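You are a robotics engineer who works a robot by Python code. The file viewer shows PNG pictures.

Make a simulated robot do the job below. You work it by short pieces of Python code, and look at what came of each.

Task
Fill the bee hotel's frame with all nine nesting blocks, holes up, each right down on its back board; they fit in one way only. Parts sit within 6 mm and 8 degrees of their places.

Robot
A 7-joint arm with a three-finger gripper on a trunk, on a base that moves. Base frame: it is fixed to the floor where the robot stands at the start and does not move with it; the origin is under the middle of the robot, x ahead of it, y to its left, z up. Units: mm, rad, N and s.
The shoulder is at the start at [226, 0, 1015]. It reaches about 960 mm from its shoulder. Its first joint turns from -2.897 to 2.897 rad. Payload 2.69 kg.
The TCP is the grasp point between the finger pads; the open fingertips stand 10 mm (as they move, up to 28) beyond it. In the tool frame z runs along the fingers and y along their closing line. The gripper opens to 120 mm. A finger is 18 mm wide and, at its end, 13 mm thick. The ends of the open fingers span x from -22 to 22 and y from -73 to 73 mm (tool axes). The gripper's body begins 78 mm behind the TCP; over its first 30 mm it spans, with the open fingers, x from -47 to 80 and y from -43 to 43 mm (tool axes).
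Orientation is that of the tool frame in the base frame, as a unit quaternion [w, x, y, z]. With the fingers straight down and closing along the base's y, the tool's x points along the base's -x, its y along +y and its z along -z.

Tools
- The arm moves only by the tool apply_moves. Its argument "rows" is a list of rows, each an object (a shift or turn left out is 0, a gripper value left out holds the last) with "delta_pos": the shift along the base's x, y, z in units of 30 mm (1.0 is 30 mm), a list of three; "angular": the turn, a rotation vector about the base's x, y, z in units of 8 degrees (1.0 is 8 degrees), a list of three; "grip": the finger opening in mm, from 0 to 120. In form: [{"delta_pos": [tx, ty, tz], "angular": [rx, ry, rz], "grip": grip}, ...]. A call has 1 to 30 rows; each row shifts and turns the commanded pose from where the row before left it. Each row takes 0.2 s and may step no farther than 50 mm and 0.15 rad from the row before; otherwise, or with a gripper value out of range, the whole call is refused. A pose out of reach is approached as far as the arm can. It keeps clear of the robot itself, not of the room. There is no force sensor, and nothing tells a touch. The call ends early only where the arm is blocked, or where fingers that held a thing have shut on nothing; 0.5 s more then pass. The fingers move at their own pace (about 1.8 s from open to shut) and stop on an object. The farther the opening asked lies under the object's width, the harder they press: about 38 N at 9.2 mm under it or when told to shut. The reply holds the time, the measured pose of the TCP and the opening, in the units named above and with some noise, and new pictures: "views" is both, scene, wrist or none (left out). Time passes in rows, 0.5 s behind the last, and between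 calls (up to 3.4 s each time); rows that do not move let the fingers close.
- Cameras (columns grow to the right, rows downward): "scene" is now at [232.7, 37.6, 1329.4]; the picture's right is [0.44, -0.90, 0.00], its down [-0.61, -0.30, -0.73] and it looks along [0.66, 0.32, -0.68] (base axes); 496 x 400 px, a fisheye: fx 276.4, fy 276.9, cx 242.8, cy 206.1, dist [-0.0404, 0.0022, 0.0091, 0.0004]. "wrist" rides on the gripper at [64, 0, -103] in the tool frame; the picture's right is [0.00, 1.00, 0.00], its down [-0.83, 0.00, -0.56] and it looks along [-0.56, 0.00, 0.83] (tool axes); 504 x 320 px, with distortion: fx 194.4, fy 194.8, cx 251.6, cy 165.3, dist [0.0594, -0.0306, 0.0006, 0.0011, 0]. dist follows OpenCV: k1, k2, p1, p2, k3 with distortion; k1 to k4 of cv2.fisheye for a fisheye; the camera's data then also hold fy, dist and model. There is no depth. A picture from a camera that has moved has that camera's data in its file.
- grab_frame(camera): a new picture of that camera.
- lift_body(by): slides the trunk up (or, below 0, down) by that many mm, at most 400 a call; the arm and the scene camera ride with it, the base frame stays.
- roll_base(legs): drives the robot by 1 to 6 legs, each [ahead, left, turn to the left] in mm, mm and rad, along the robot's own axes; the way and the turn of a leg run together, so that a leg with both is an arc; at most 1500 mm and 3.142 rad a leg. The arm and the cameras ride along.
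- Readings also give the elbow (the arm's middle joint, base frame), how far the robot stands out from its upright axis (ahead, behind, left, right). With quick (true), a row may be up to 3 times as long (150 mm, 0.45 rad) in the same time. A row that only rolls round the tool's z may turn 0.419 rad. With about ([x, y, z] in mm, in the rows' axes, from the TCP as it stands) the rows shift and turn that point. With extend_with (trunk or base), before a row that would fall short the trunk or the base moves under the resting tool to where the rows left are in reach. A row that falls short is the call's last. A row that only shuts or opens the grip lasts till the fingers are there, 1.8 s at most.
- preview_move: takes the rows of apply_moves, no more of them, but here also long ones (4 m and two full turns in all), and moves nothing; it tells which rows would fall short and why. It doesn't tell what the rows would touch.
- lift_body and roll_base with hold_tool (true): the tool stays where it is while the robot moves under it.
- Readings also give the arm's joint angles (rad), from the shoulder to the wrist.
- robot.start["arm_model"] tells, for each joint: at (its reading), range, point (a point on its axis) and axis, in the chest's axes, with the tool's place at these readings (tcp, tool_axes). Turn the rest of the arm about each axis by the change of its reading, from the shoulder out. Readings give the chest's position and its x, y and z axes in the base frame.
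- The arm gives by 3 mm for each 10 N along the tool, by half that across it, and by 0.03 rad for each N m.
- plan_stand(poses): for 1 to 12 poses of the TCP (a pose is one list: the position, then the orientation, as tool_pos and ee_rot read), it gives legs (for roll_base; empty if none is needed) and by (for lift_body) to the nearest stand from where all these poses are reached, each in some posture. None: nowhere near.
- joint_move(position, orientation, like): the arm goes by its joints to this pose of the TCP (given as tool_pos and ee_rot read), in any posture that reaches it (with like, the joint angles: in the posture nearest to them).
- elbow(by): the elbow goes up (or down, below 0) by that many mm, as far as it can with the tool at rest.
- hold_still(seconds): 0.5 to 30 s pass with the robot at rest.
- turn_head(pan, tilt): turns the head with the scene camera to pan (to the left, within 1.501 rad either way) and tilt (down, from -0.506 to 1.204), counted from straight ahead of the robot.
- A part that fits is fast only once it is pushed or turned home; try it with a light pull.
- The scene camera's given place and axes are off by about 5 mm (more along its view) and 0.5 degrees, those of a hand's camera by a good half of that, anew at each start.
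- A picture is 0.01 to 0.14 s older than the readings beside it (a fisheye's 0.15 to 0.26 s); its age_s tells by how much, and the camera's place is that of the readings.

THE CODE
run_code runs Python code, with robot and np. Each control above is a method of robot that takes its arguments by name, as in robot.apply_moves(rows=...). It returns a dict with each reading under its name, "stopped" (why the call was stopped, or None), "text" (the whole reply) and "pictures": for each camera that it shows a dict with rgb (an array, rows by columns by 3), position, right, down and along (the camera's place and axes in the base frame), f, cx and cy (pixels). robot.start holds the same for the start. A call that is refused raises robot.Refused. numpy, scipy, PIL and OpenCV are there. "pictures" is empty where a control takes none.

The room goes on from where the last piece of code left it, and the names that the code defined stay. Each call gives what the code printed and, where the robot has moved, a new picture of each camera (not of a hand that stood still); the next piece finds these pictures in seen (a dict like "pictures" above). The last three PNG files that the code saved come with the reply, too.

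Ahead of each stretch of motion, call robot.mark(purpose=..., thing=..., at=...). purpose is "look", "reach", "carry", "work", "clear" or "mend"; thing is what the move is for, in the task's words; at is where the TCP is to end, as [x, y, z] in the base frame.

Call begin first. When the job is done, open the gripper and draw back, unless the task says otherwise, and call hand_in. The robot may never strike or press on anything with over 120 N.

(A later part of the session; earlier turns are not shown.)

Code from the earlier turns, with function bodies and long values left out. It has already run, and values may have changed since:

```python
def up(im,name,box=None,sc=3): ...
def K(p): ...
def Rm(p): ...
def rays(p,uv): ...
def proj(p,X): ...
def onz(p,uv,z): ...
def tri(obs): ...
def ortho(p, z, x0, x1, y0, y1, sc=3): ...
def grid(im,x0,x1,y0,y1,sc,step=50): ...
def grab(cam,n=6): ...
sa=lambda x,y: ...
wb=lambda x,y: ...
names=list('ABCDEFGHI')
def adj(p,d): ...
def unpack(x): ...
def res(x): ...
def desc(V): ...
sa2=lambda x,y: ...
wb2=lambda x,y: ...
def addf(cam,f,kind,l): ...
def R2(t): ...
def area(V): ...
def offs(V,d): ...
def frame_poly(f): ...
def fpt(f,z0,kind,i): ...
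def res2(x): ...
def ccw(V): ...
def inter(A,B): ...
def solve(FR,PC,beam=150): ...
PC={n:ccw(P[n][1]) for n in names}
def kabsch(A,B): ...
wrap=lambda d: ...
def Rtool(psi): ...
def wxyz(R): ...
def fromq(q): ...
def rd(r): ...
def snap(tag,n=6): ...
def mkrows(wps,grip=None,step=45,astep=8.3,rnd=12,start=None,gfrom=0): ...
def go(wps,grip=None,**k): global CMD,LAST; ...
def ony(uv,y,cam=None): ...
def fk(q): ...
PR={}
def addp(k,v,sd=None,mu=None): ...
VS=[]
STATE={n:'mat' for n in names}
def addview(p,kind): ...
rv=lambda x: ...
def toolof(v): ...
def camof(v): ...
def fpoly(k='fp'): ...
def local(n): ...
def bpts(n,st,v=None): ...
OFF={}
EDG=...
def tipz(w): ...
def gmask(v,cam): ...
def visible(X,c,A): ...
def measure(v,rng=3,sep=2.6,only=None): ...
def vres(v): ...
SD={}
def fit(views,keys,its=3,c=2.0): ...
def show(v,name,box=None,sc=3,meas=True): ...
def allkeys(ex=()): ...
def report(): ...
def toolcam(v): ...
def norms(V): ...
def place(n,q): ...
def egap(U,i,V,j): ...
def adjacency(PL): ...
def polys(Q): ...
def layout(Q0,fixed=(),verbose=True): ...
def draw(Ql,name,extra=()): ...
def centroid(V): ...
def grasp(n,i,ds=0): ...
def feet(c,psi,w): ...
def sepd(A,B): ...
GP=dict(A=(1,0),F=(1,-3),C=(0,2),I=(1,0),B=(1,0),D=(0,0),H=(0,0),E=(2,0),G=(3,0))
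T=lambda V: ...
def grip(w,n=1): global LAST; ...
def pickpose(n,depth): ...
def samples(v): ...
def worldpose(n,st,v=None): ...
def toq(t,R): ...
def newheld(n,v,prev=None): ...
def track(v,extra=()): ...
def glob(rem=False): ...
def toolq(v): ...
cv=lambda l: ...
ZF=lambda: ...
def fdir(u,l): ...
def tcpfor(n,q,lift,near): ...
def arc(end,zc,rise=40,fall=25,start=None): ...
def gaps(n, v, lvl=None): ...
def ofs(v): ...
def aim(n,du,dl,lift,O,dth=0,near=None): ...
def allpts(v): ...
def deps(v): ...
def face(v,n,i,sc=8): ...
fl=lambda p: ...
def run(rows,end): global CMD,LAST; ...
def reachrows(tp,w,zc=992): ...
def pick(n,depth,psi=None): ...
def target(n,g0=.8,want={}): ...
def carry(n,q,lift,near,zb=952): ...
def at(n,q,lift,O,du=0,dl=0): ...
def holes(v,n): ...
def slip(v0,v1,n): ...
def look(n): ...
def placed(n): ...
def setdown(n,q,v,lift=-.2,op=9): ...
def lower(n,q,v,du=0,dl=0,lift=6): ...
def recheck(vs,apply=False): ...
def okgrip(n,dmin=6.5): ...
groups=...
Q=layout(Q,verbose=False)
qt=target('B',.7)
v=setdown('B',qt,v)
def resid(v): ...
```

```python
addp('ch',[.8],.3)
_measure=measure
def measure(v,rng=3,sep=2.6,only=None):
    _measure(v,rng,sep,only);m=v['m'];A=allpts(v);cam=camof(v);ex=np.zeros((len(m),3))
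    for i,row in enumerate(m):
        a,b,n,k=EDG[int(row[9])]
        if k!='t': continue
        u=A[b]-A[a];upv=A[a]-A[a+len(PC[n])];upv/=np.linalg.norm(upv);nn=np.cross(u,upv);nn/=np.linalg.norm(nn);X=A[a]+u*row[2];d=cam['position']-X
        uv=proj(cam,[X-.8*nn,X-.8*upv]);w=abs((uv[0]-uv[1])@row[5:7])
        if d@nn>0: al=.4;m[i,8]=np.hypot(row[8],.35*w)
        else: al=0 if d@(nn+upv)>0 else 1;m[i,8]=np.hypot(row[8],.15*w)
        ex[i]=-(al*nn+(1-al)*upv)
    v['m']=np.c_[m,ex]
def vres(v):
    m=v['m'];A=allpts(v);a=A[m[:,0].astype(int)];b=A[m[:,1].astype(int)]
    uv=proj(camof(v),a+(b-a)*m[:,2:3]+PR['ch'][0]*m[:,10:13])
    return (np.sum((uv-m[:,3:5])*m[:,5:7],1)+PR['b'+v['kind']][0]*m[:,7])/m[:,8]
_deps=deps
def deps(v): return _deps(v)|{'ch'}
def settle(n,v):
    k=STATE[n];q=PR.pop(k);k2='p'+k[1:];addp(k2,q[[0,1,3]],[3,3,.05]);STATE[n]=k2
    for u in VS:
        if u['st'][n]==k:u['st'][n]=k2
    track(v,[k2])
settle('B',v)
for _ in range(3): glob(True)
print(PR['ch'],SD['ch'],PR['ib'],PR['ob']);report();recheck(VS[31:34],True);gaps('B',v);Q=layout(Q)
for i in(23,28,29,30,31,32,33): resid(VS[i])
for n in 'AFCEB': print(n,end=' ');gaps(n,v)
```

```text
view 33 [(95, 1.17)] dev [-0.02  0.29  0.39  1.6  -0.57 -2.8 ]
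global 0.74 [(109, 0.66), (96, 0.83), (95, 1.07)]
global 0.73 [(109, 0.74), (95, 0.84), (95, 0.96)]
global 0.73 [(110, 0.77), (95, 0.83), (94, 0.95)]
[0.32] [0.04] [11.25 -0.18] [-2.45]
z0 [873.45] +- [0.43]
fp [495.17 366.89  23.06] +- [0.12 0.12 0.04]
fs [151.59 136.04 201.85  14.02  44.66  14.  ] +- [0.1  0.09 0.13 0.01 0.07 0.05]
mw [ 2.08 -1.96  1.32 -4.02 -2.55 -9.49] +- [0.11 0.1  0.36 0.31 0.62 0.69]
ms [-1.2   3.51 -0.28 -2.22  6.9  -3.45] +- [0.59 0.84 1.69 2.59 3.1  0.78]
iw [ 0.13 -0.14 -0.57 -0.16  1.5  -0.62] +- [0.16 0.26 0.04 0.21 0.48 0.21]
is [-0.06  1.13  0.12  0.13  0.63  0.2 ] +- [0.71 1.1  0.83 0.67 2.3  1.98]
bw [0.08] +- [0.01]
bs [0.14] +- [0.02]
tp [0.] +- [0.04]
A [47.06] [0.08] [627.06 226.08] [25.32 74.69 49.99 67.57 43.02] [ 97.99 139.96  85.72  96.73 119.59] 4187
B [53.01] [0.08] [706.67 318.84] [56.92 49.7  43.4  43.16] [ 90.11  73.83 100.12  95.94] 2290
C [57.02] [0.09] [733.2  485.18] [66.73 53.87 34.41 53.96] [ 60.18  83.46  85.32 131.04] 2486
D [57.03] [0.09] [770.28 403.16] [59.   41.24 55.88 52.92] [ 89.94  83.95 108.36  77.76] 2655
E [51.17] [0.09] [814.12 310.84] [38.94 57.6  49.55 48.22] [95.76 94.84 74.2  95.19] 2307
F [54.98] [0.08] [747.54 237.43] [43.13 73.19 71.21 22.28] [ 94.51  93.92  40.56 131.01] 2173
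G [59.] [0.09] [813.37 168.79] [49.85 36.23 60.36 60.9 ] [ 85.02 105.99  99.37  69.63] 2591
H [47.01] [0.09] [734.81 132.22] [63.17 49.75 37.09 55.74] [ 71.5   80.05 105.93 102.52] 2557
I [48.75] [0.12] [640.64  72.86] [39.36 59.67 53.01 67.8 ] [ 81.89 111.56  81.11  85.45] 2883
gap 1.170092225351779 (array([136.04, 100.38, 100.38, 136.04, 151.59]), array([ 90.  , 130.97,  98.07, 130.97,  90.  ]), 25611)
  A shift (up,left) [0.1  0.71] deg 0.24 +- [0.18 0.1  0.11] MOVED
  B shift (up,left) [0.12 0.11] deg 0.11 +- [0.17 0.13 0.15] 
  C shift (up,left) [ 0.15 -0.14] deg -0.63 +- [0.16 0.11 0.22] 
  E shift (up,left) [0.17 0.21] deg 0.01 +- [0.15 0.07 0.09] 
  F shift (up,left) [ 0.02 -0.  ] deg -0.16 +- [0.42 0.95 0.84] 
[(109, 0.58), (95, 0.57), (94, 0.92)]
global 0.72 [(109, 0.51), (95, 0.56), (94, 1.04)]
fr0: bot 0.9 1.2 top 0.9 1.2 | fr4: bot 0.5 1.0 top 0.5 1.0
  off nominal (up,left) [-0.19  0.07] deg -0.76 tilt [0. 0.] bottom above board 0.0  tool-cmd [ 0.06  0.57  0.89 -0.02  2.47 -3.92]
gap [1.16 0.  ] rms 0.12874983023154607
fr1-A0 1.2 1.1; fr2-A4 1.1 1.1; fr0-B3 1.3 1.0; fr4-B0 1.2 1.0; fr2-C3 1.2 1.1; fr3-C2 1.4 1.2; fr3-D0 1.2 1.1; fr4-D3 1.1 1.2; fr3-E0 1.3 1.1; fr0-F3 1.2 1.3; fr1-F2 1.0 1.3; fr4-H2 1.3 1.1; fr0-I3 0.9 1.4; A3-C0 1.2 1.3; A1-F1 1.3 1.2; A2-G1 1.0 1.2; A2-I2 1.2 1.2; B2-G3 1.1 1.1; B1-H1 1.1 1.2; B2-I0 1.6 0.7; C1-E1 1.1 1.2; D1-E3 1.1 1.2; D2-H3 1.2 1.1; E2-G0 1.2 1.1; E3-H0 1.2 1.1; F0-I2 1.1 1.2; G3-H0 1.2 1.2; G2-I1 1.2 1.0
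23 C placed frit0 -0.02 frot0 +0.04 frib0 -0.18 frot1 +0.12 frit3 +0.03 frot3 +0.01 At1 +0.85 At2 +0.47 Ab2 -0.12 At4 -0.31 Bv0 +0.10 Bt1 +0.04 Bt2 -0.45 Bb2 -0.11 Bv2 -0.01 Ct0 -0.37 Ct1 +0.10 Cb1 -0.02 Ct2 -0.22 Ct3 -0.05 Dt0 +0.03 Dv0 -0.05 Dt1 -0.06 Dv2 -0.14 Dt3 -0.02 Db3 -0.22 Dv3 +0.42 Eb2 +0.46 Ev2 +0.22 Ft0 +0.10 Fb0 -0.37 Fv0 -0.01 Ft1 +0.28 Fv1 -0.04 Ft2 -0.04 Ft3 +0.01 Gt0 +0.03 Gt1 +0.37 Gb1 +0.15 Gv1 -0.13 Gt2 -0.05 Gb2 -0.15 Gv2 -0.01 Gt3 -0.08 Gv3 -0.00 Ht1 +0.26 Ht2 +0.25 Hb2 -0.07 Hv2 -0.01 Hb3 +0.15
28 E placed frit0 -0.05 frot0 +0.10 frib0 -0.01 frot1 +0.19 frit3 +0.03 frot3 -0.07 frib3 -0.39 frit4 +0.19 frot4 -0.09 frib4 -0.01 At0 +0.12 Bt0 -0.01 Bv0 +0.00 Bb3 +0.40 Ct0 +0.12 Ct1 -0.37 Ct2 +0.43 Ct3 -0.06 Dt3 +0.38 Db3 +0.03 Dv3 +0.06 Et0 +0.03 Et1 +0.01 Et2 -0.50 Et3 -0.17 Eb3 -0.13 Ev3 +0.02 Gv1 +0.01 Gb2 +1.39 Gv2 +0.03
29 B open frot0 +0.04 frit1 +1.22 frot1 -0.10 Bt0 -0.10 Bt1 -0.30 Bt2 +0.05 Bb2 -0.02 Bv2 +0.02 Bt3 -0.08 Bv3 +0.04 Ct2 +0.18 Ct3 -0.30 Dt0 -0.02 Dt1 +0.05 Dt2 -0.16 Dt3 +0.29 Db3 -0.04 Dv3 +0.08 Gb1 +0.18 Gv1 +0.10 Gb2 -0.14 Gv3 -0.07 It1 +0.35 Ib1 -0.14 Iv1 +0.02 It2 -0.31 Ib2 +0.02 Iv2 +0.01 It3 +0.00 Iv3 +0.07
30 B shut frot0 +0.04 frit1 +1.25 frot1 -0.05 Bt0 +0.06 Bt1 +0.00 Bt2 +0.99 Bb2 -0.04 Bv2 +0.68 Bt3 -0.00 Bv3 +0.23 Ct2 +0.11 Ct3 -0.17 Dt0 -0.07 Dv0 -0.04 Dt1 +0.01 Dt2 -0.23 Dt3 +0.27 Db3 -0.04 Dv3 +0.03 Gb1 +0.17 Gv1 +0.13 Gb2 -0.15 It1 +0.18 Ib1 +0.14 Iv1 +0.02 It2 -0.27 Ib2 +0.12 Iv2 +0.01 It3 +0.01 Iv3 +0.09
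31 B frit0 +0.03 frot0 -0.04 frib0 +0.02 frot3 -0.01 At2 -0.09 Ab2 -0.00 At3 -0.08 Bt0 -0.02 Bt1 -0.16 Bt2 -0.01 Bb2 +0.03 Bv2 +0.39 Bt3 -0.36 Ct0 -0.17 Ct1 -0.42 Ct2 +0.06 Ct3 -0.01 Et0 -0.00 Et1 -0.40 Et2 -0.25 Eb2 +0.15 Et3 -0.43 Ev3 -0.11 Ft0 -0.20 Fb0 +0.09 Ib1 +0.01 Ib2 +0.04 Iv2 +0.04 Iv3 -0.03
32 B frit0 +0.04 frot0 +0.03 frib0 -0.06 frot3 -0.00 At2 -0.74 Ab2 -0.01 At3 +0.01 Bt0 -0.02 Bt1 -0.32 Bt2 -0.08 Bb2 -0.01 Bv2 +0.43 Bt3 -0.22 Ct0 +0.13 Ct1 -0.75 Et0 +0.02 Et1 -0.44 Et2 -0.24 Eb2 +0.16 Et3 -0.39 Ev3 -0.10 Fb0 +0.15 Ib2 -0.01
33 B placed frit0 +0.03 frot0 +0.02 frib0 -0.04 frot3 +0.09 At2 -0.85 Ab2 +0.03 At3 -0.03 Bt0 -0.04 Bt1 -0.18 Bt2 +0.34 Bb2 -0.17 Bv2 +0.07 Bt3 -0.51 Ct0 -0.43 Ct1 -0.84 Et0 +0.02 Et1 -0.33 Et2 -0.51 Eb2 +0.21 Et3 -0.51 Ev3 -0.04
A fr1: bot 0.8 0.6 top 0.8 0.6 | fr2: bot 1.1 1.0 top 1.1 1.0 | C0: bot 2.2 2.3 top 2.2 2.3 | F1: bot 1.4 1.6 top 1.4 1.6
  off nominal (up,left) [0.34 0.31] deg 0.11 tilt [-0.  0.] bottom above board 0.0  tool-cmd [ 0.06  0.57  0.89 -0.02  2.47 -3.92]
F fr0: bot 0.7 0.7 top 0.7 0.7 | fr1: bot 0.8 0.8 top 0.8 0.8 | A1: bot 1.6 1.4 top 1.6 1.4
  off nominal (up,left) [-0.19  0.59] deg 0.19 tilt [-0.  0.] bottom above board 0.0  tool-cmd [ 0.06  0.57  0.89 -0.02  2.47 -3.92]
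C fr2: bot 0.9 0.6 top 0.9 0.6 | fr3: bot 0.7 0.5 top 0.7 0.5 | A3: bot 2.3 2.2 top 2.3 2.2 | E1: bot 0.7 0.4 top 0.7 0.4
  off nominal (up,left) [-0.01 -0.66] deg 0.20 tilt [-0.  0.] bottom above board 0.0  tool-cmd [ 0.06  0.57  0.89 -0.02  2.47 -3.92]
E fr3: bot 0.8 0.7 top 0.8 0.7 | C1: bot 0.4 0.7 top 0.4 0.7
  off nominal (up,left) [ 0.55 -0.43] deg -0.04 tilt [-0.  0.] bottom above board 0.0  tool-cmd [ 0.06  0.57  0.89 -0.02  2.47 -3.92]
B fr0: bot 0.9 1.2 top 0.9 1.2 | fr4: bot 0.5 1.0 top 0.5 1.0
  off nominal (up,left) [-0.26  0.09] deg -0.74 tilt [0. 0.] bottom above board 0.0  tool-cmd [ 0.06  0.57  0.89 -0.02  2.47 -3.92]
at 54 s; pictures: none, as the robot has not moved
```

```python
O0=np.array([-.2,.3,.4,0])
v=pick('D',14,-144);okgrip('D')
Q=layout(Q,verbose=False);qt=target('D',.7,{'fr4':1.0,'E3':1.9})
v=carry('D',qt+[*fdir(.3,2),0],57,-157,zb=960)
```

```text
D [ 768.92  402.9   943.85 -143.83] W 48.9
t 57.0 pos [770.5, 402.9, 945.1] psi -143.89 zaxis [1.9 0.6] w 62.3 q [0.038, 1.829, -1.459, 1.299, -1.349, 1.742, 0.661] elbow [635.4, 73.2, 1110.2] chest [191.0, 49.8, 1015.3] stopped None
   cmd [ 768.92  402.9   943.85 -143.83] err [ 1.58 -0.    1.25] rows 11
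view 34 [(102, 0.98)] dev [-0.41  0.22 -0.29  0.83 -2.41  1.  ]
  arrival error [ 0.93  0.21  0.29 -0.02]
t 57.9 pos [770.5, 402.8, 945.1] psi -143.89 zaxis [1.9 0.6] w 48.4 q [0.04, 1.829, -1.461, 1.299, -1.351, 1.742, 0.661] elbow [635.4, 73.2, 1110.2] chest [191.0, 49.8, 1015.3] stopped None
   err [ 1.58 -0.1   1.25]
view 35 [(103, 0.97)] dev [-0.44  0.32 -0.5  -0.93 -0.01  1.44]
global 0.73 [(94, 0.98), (102, 0.87), (103, 0.88)]
  in hand [  0.81   1.61 -14.63 144.07  -6.21  -4.85] depth 13.1 moved [ 0.05 -0.6  -0.85  0.24  3.83  5.31]
target D [-0.2  -0.43] -0.03 deg fr3 0.7 0.8; fr4 0.9 1.0; E3 1.9 1.8 {'E': 1.8}
t 60.4 pos [541.6, 333.4, 1015.8] psi -156.93 zaxis [-0.4  2. ] w 48.4 q [0.3, 1.991, -1.155, 2.009, -1.007, 1.73, 1.44] elbow [608.3, -14.5, 1176.0] chest [191.0, 49.8, 1015.2] stopped None
   cmd [ 541.74  333.48 1015.78 -157.12] err [-0.14 -0.08  0.02] rows 10
  slip px 0.06
view 36 [(98, 1.08)] dev [ 0.04  0.94 -0.19 -0.27 -0.78  1.06]
global 0.73 [(102, 0.91), (103, 1.01), (98, 0.78)]
fr3: bot 3.0 2.9 top 2.6 2.5 | fr4: bot 2.5 2.3 top 2.4 2.2 | E3: bot 0.3 -0.1 top 0.5 0.0
  off nominal (up,left) [1.17 1.37] deg 0.25 tilt [7.37 0.73] bottom above board 56.1  tool-cmd [ 1.06  0.56 -0.35  0.23  1.78 -1.54]
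at 60 s; pictures: scene, wrist, a.png
```

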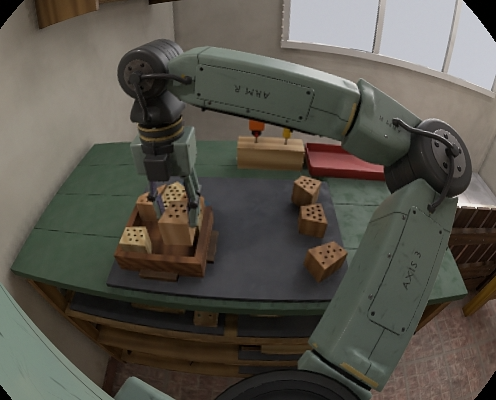

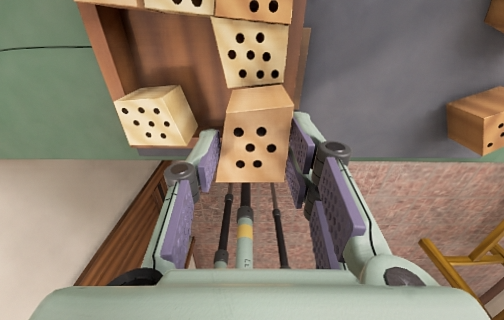

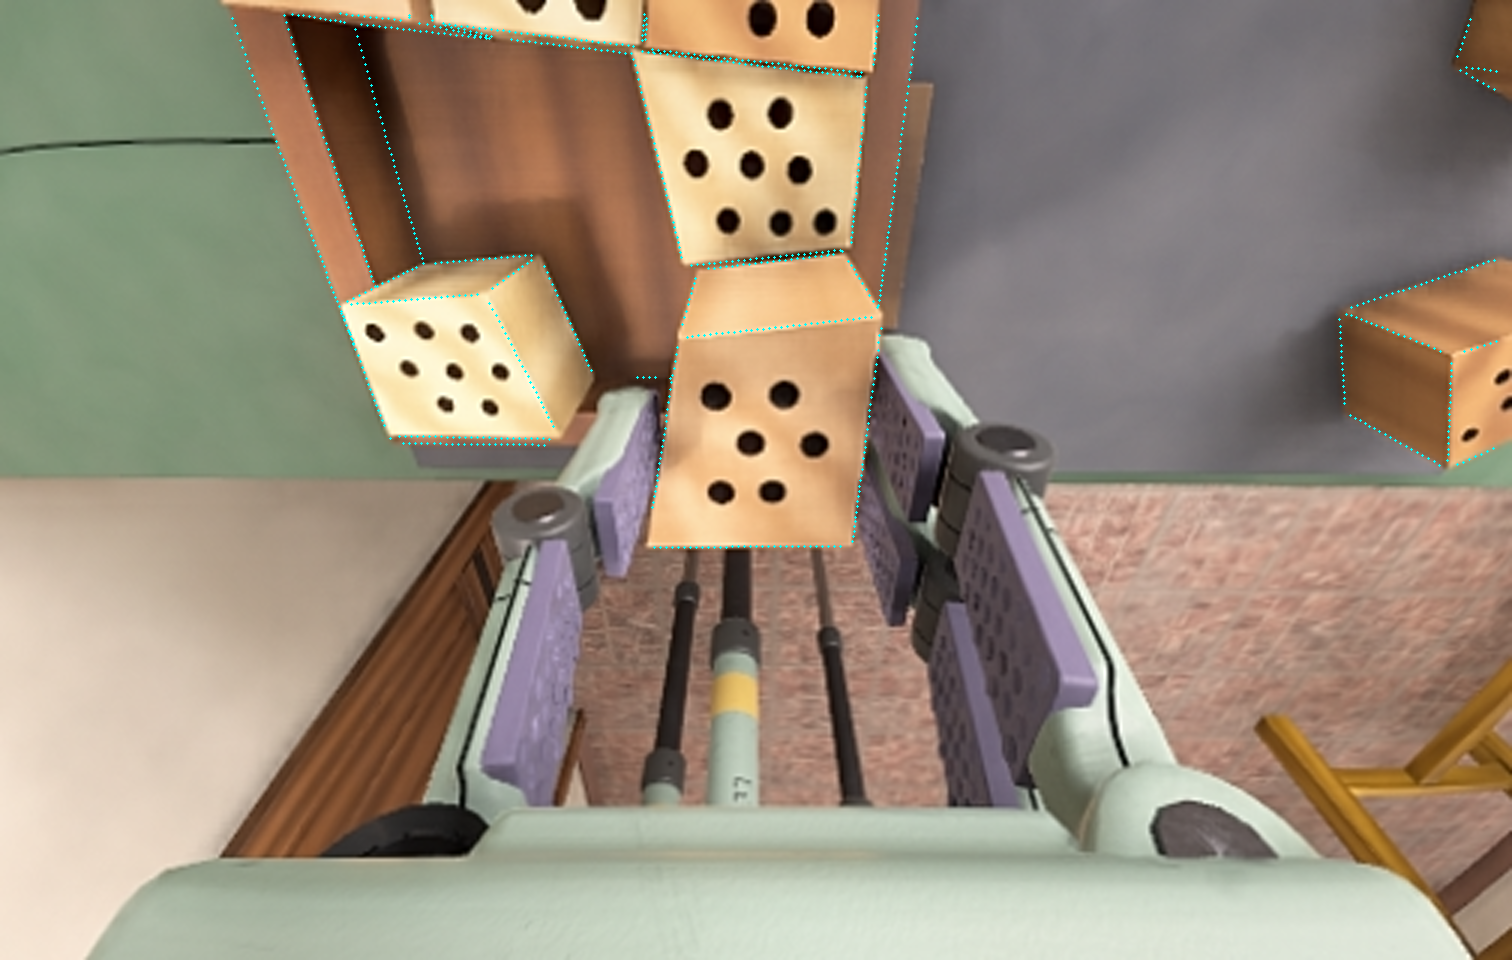

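```python
def placed(n):
    v=addview(snap(n+' placed'),'w');w=toq(*worldpose(n,STATE[n],v))
    k='u%s%d'%(n,v['id']);addp(k,np.r_[w[:2],ZF()+PR['h'+n][0],w[3],0,0],[3,3,3,.05,.002,.002]);v['st'][n]=k;STATE[n]=k;track(v,[k]);gaps(n,v)
    if PR[k][2]-ZF()-PR['h'+n][0]>1.0: show(v,'a.png');print('NOT DOWN?');return v
    settle(n,v);glob();gaps(n,v);show(v,'a.png');return v
qt=target('D',.7,{'fr4':.9,'E3':1.9});v=lower('D',qt,v,0,1.5);v=setdown('D',qt,v)
```

```text
target D [-0.26 -0.48] -0.00 deg fr3 0.7 0.8; fr4 0.9 0.9; E3 2.0 1.8 {'E': 1.8}
t 62.1 pos [542.1, 331.3, 966.0] psi -157.40 zaxis [-2.7  3.5] w 48.4 q [0.314, 1.943, -1.243, 2.096, -1.086, 1.646, 1.468] elbow [616.3, -16.4, 1156.4] chest [191.0, 49.8, 1015.1] stopped None
   cmd [ 541.66  331.72  965.31 -157.26] err [ 0.44 -0.42  0.69] rows 6
  slip px 0.05
view 37 [(104, 1.13)] dev [ 0.2   0.62 -0.27 -1.75 -0.53 -0.56]
global 0.75 [(103, 0.89), (98, 0.81), (104, 1.03)]
fr3: bot 1.2 1.6 top 0.7 1.2 | fr4: bot 1.3 1.7 top 1.3 1.6 | E3: bot 1.3 1.4 top 1.4 1.5
  off nominal (up,left) [ 0.25 -0.27] deg -0.27 tilt [8.32 2.24] bottom above board 5.9  tool-cmd [ 0.98  0.45 -0.01 -0.15  1.57 -1.57]
t 62.8 pos [542.8, 331.6, 958.9] psi -156.93 zaxis [-0.4  2. ] w 48.4 q [0.316, 1.936, -1.251, 2.107, -1.094, 1.639, 1.464] elbow [615.7, -21.0, 1155.8] chest [191.0, 49.9, 1015.1] stopped None
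   cmd [ 541.29  331.36  959.19 -156.99] err [ 1.51  0.24 -0.29]
t 63.6 pos [542.8, 331.5, 959.0] psi -156.93 zaxis [-0.4  2. ] w 57.2 q [0.316, 1.936, -1.251, 2.107, -1.094, 1.639, 1.464] elbow [615.7, -21.0, 1155.8] chest [191.0, 49.8, 1015.2] stopped None
   err [ 1.51  0.14 -0.19]
view 38 [(96, 0.99)] dev [-0.72 -0.47  0.23  0.9  -1.22 -1.11]
fr3: bot 0.9 0.7 top 0.9 0.6 | fr4: bot 0.4 0.1 top 0.4 0.2 | E3: bot 2.8 2.4 top 2.7 2.3
  off nominal (up,left) [-0.85 -0.5 ] deg 0.36 tilt [0.28 1.4 ] bottom above board -0.9  tool-cmd [ 0.87  0.23  0.07  0.05  2.3  -1.12]
view 38 [(96, 1.06)] dev [-0.71 -0.47  0.27  0.65 -1.12 -1.16]
global 0.76 [(98, 0.84), (104, 1.0), (96, 0.91)]
fr3: bot 1.0 0.5 top 1.0 0.5 | fr4: bot 1.1 0.7 top 1.1 0.7 | E3: bot 2.2 1.7 top 2.2 1.7
  off nominal (up,left) [-0.23 -0.5 ] deg 0.56 tilt [-0.  0.] bottom above board 0.0  tool-cmd [ 0.94  0.26  0.08  0.06  2.14 -0.83]
at 64 s; pictures: scene, wrist, a.png
```

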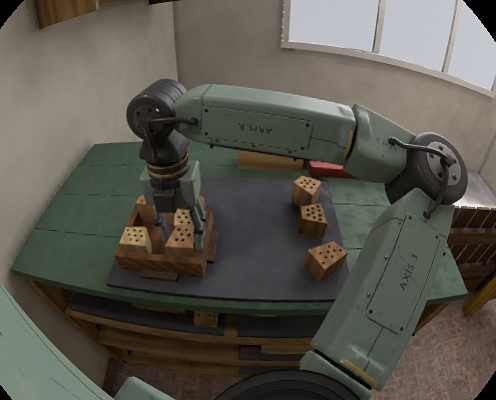

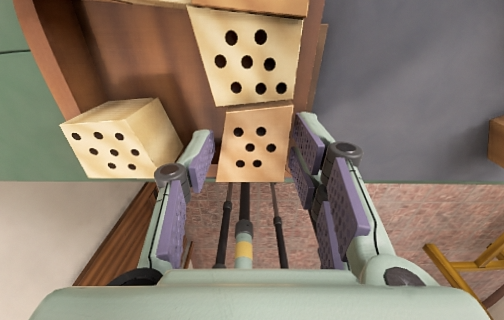

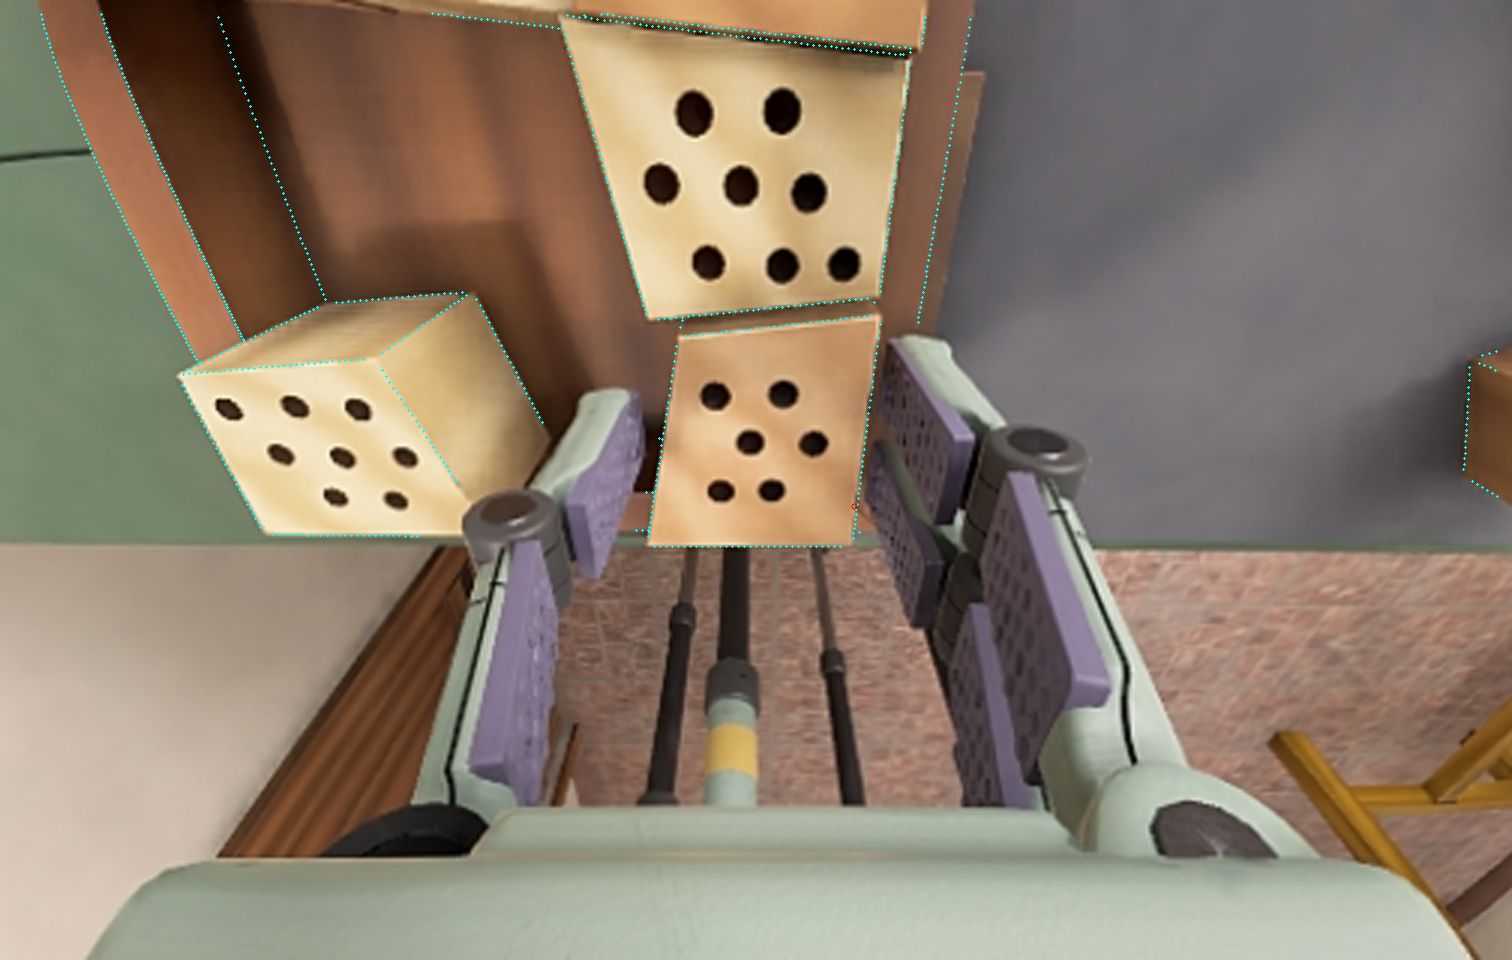

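```python
Q=layout(Q,verbose=False);qt=target('H',1.3,{'fr4':1.0,'E3':1.8})
def room(n,q,gp,op=9):
    g=grasp(n,*gp);o={}
    for w in(0,op):
        ft=feet(R2(q[2])@g['c']+q[:2],g['psi']+np.degrees(q[2]),g['W']+w)
        o[w]={k:round(float(min(sepd(f,place(k,PR[STATE[k]])) for f in ft)),1) for k in names if k!=n and STATE[k][0]=='p'}
        o[w]={k:x for k,x in o[w].items() if x<12}
    print(gp,'s %.1f of %.1f thumb at %.1f'%(g['s'],g['L'],g['xc']),o)
for ds in(3,5,6,7,8): room('H',qt,(0,ds))
```

```text
target H [-0.13 -0.18] 0.06 deg fr4 1.2 0.9; B1 1.7 1.2; D2 1.2 1.7; E3 1.9 1.9 {'B': 1.2, 'D': 1.2, 'E': 1.9}
(0, 3) s 36.3 of 63.2 thumb at 27.8 {0: {'B': 6.0, 'D': 11.2, 'E': 8.0}, 9: {'B': 6.8, 'D': 11.2, 'E': 7.6}}
(0, 5) s 38.3 of 63.2 thumb at 29.8 {0: {'B': 4.1, 'E': 9.9}, 9: {'B': 4.8, 'E': 9.6}}
(0, 6) s 39.3 of 63.2 thumb at 30.8 {0: {'B': 3.1, 'E': 10.9}, 9: {'B': 4.7, 'E': 10.5}}
(0, 7) s 40.3 of 63.2 thumb at 31.8 {0: {'B': 2.1, 'E': 11.9}, 9: {'B': 4.7, 'E': 11.5}}
(0, 8) s 41.3 of 63.2 thumb at 32.8 {0: {'B': 1.1}, 9: {'B': 4.6}}
at 64 s; pictures: none, as the robot has not moved
```

```python
O0=np.array([.3,.3,.2,0]);GP['H']=(0,1.5)
v=pick('H',13,-152);okgrip('H')
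Q=layout(Q,verbose=False);qt=target('H',1.3,{'fr4':1.4,'E3':1.4})
v=carry('H',qt,63,-60,zb=960)
```

```text
H [ 735.12  132.65  935.11 -152.04] W 52.0
t 66.1 pos [736.1, 131.4, 936.2] psi -151.76 zaxis [-2.4  1.5] w 67.0 q [0.801, 1.799, -1.325, 1.89, -1.274, 1.726, 0.649] elbow [559.8, -175.0, 1105.0] chest [191.0, 49.8, 1015.1] stopped None
   cmd [ 735.12  132.65  935.11 -152.04] err [ 0.98 -1.25  1.09] rows 11
view 39 [(77, 0.64)] dev [ 0.24  0.71  0.66  0.89 -2.7  -0.61]
  arrival error [ 1.56 -0.6   0.69  0.23]
t 67.1 pos [736.0, 131.5, 936.4] psi -151.76 zaxis [1.9 0.5] w 52.2 q [0.801, 1.799, -1.323, 1.89, -1.274, 1.726, 0.649] elbow [559.8, -175.0, 1105.0] chest [191.0, 49.8, 1015.1] stopped None
   err [ 0.88 -1.15  1.29]
view 40 [(75, 0.74)] dev [ 0.1   0.65  0.24  1.43 -0.23 -0.72]
global 0.74 [(96, 0.91), (77, 0.47), (75, 0.58)]
  in hand [  2.51   0.65 -15.41 152.18  -1.73  -5.66] depth 12.1 moved [ 0.58 -1.11 -0.3   0.37 -0.58  3.01]
target H [ 0.25 -0.19] 0.17 deg fr4 1.7 1.3; B1 1.8 1.2; D2 1.3 1.8; E3 1.6 1.6 {'B': 1.2, 'D': 1.3, 'E': 1.6}
t 70.2 pos [518.0, 375.9, 1013.1] psi -60.41 zaxis [2.7 0.7] w 52.2 q [0.101, 1.895, -1.141, 1.951, -1.096, 1.824, -0.103] elbow [632.4, 51.9, 1142.0] chest [191.0, 49.8, 1014.8] stopped None
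   cmd [ 518.87  376.94 1012.76  -60.75] err [-0.87 -1.04  0.34] rows 13
  slip px 0.10
view 41 [(92, 0.65)] dev [ 0.27  0.51 -0.32 -1.22 -1.23  1.67]
global 0.74 [(77, 0.48), (75, 0.65), (92, 0.68)]
fr4: bot 2.0 1.3 top 1.9 1.2 | B1: bot 2.5 1.6 top 2.2 1.4 | D2: bot 1.0 1.2 top 1.3 1.5 | E3: bot 1.4 1.4 top 1.5 1.4
  off nominal (up,left) [ 0.27 -0.49] deg 0.47 tilt [-4.31 -4.04] bottom above board 62.4  tool-cmd [ 0.42  0.15 -0.34  0.38 -1.36 -2.21]
at 70 s; pictures: scene, wrist, a.png
```

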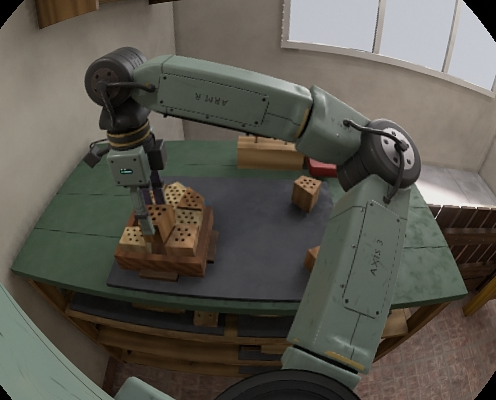

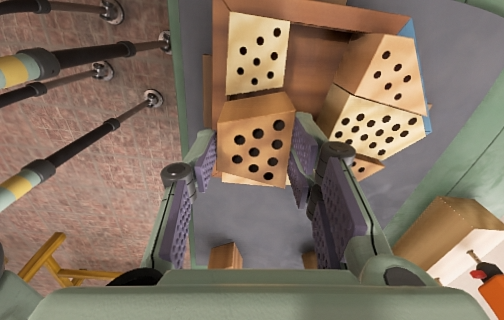

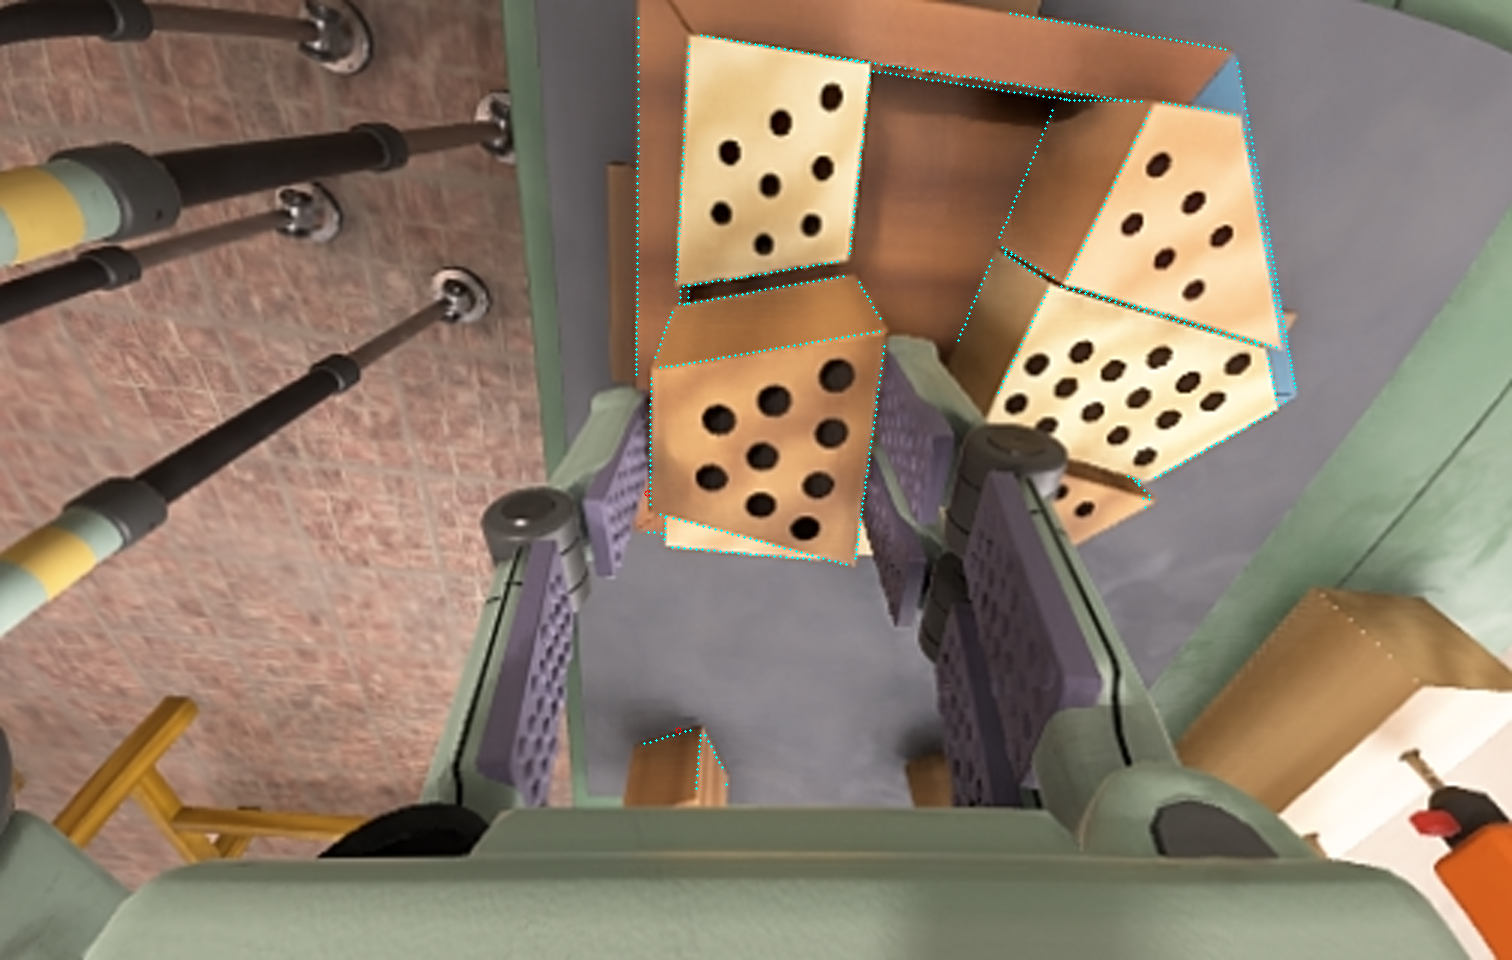

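```python
qt=target('H',1.3,{'fr4':1.4,'E3':1.4});v=lower('H',qt,v)
qt=target('H',1.3,{'fr4':.7,'E3':2.4});v=setdown('H',qt,v)
```

```text
target H [ 0.22 -0.25] 0.20 deg fr4 1.7 1.3; B1 1.8 1.2; D2 1.4 1.8; E3 1.6 1.6 {'B': 1.2, 'D': 1.4, 'E': 1.6}
t 71.7 pos [519.6, 376.3, 956.3] psi -60.93 zaxis [-1.  -1.7] w 52.2 q [0.117, 1.829, -1.232, 2.044, -1.182, 1.742, -0.073] elbow [637.1, 41.9, 1118.6] chest [191.1, 49.9, 1014.8] stopped None
   cmd [518.83 377.05 956.11 -60.83] err [ 0.77 -0.75  0.19] rows 6
  slip px 0.09
view 42 [(106, 0.68)] dev [-0.75  0.4   0.58  0.56 -2.49 -1.69]
global 0.75 [(75, 0.68), (92, 0.64), (106, 0.67)]
fr4: bot 1.3 1.0 top 1.2 1.0 | B1: bot 1.7 1.3 top 1.4 1.1 | D2: bot 1.0 1.8 top 1.2 2.0 | E3: bot 2.3 2.3 top 2.3 2.3
  off nominal (up,left) [-0.19 -0.15] deg -0.16 tilt [-3.71 -2.43] bottom above board 6.6  tool-cmd [-0.09  0.22  0.58 -0.27 -0.96 -0.6 ]
target H [-0.5  -0.32] 0.07 deg fr4 1.0 0.6; B1 1.6 1.1; D2 1.1 1.7; E3 2.5 2.5 {'B': 1.1, 'D': 1.1, 'E': 2.5}
t 72.6 pos [519.1, 375.9, 949.9] psi -60.51 zaxis [2.7 0.7] w 52.2 q [0.119, 1.82, -1.244, 2.053, -1.194, 1.735, -0.079] elbow [635.4, 43.7, 1114.9] chest [191.0, 49.8, 1014.8] stopped None
   cmd [518.62 376.76 949.29 -60.6 ] err [ 0.48 -0.86  0.61]
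t 73.1 pos [519.3, 376.5, 951.2] psi -60.51 zaxis [3.7 2.4] w 61.3 q [0.119, 1.82, -1.243, 2.056, -1.194, 1.733, -0.077] elbow [635.4, 43.7, 1114.9] chest [191.0, 49.8, 1014.8] stopped None
   err [ 0.68 -0.26  1.91]
view 43 [(110, 0.65)] dev [-0.13  0.18 -0.66 -0.4   1.38 -2.08]
fr4: bot 0.9 0.2 top 0.9 0.2 | B1: bot 1.8 1.0 top 1.8 1.0 | D2: bot 1.1 1.3 top 1.1 1.3 | E3: bot 2.6 2.5 top 2.6 2.5
  off nominal (up,left) [-0.74 -0.49] deg 0.43 tilt [-0.01 -0.39] bottom above board -0.6  tool-cmd [-0.39  0.03  0.28  0.    0.02 -1.4 ]
view 43 [(110, 0.71)] dev [-0.13  0.18 -0.64 -0.38  1.56 -2.12]
global 0.75 [(92, 0.68), (106, 0.59), (110, 0.6)]
fr4: bot 0.9 0.2 top 0.9 0.2 | B1: bot 1.5 0.6 top 1.5 0.6 | D2: bot 1.6 1.7 top 1.6 1.7 | E3: bot 2.6 2.5 top 2.6 2.5
  off nominal (up,left) [-0.75 -0.16] deg 0.50 tilt [-0.  0.] bottom above board 0.0  tool-cmd [-0.36  0.02  0.38  0.   -0.2  -1.06]
at 73 s; pictures: scene, wrist, a.png
```

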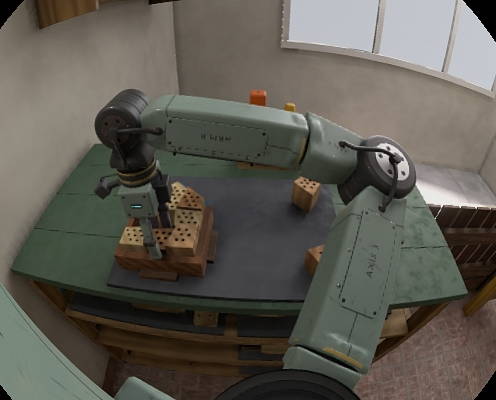

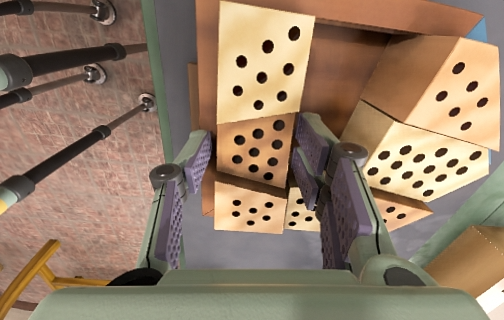

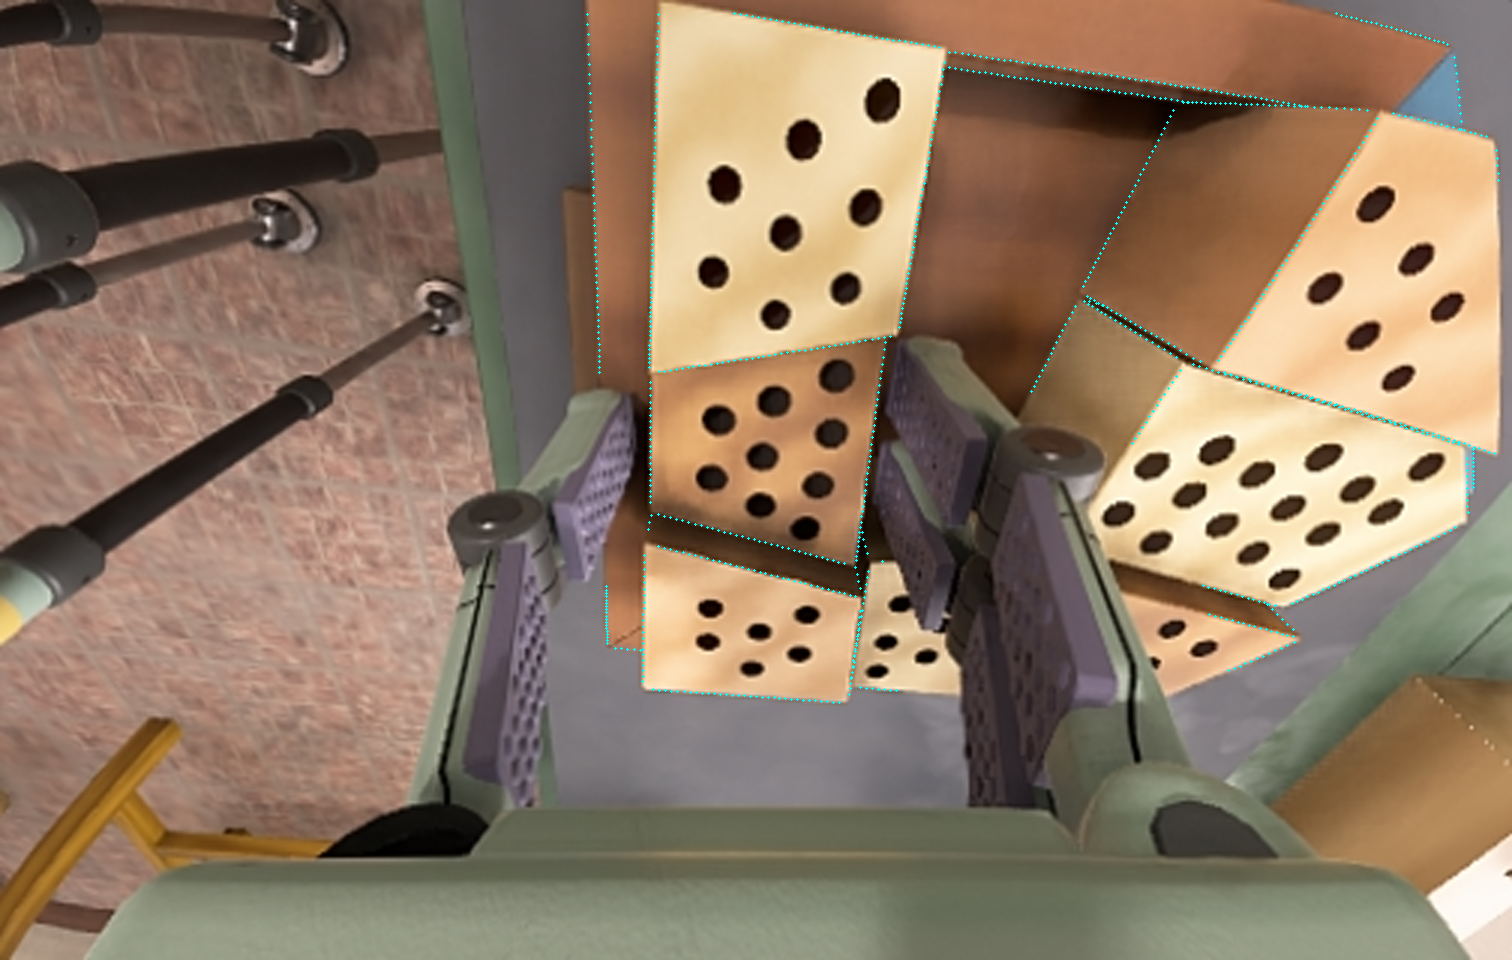

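```python
recheck(VS[41:44],True)
Q=layout(Q,verbose=False);qt=target('I',1.2,{'fr0':.7})
for ds in(0,2,4,6,8): room('I',qt,(1,ds))
```

```text
A shift (up,left) [0.01 0.  ] deg 0.01 +- [0.07 0.04 0.06] 
  B shift (up,left) [0.06 0.02] deg -0.10 +- [0.04 0.04 0.08] 
  C shift (up,left) [ 0.22 -0.14] deg 0.34 +- [0.22 0.25 0.51] 
  D shift (up,left) [ 0.2  -0.15] deg 0.10 +- [0.08 0.08 0.13] 
  E shift (up,left) [ 0.18 -0.04] deg 0.02 +- [0.38 0.33 1.03] 
  F shift (up,left) [ 0.09 -0.05] deg -0.12 +- [0.06 0.03 0.07] 
  H shift (up,left) [ 0.06 -0.06] deg 0.00 +- [0.07 0.06 0.14] 
[(94, 0.61), (109, 0.61), (110, 0.54)]
global 0.75 [(94, 0.64), (109, 0.59), (110, 0.6)]
target I [0.12 0.39] 0.24 deg fr0 0.8 0.7; A2 1.5 1.5; B2 1.7 1.1; F0 1.2 1.0 {'A': 1.5, 'B': 1.1, 'F': 1.0}
(1, 0) s 26.2 of 60.2 thumb at 34.7 {0: {'B': 4.2, 'H': 1.9}, 9: {'B': 4.2, 'H': 0.4}}
(1, 2) s 28.2 of 60.2 thumb at 36.7 {0: {'A': 11.4, 'B': 6.2, 'F': 10.8, 'H': 3.8}, 9: {'B': 6.2, 'H': 2.2}}
(1, 4) s 30.2 of 60.2 thumb at 38.7 {0: {'A': 9.4, 'B': 8.2, 'F': 10.0, 'H': 5.7}, 9: {'A': 10.1, 'B': 8.2, 'H': 4.1}}
(1, 6) s 32.2 of 60.2 thumb at 40.7 {0: {'A': 7.4, 'B': 10.2, 'F': 10.0, 'H': 7.6}, 9: {'A': 8.1, 'B': 10.2, 'F': 11.5, 'H': 6.0}}
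(1, 8) s 34.2 of 60.2 thumb at 42.7 {0: {'A': 5.4, 'F': 9.5, 'H': 9.4}, 9: {'A': 6.2, 'F': 9.5, 'H': 7.9}}
at 73 s; pictures: none, as the robot has not moved
```

```python
GP['I']=(1,5)
v=pick('I',14,-44);okgrip('I')
Q=layout(Q,verbose=False);qt=target('I',1.2,{'fr0':.7})
v=carry('I',qt+[*fdir(0,-.8),0],61,-171,zb=961)
```

```text
I [633.68  75.16 936.07 -44.72] W 49.4
t 75.9 pos [633.6, 74.7, 936.3] psi -44.41 zaxis [2.6 1.1] w 64.2 q [1.112, 1.817, -1.208, 2.238, -1.154, 1.689, -1.169] elbow [472.5, -246.4, 1116.2] chest [191.4, 50.2, 1014.7] stopped None
   cmd [633.68  75.16 936.07 -44.72] err [-0.08 -0.46  0.23] rows 12
view 44 [(62, 1.01)] dev [-0.03 -0.38 -0.12  0.33 -0.61 -0.49]
  arrival error [ 0.13 -0.96 -0.06  0.24]
t 76.9 pos [633.6, 75.0, 936.6] psi -44.52 zaxis [4.5 0.3] w 49.2 q [1.112, 1.817, -1.206, 2.238, -1.154, 1.689, -1.168] elbow [474.5, -246.1, 1114.2] chest [191.4, 50.2, 1014.7] stopped None
   err [-0.08 -0.16  0.53]
view 45 [(62, 1.27)] dev [ 0.1  -0.55 -0.02  0.59  0.23  1.26]
global 0.77 [(110, 0.61), (62, 0.97), (62, 1.0)]
  in hand [  6.13   2.19 -14.2   44.94   0.72  -0.9 ] depth 13.5 moved [-0.02 -0.32 -0.2   0.45  1.49 -4.61]
target I [0.11 0.48] 0.24 deg fr0 0.9 0.6; A2 1.6 1.6; B2 1.7 1.1; F0 1.0 1.0 {'A': 1.6, 'B': 1.1, 'F': 1.0}
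t 80.6 pos [553.7, 448.7, 1014.0] psi -171.05 zaxis [3.8 2.3] w 49.2 q [-0.045, 1.998, -1.33, 1.693, -1.114, 1.737, 1.674] elbow [612.0, 99.8, 1174.9] chest [190.8, 49.6, 1015.0] stopped None
   cmd [ 552.79  448.4  1011.54 -171.13] err [0.91 0.3  2.46] rows 16
  slip px 0.06
view 46 [(87, 0.9)] dev [-0.44  0.32 -1.27  1.24  1.71 -0.12]
global 0.77 [(62, 0.94), (62, 1.06), (87, 0.79)]
fr0: bot 1.6 1.5 top 1.7 1.6 | A2: bot 0.3 0.4 top 0.4 0.5 | B2: bot 2.9 2.4 top 2.8 2.3 | F0: bot -0.5 -0.3 top -0.4 -0.2
  off nominal (up,left) [ 1.33 -0.36] deg 0.01 tilt [ 2.92 -0.88] bottom above board 61.5  tool-cmd [ 1.31  0.67  0.62  0.07  2.28 -3.56]
at 81 s; pictures: scene, wrist, a.png
```

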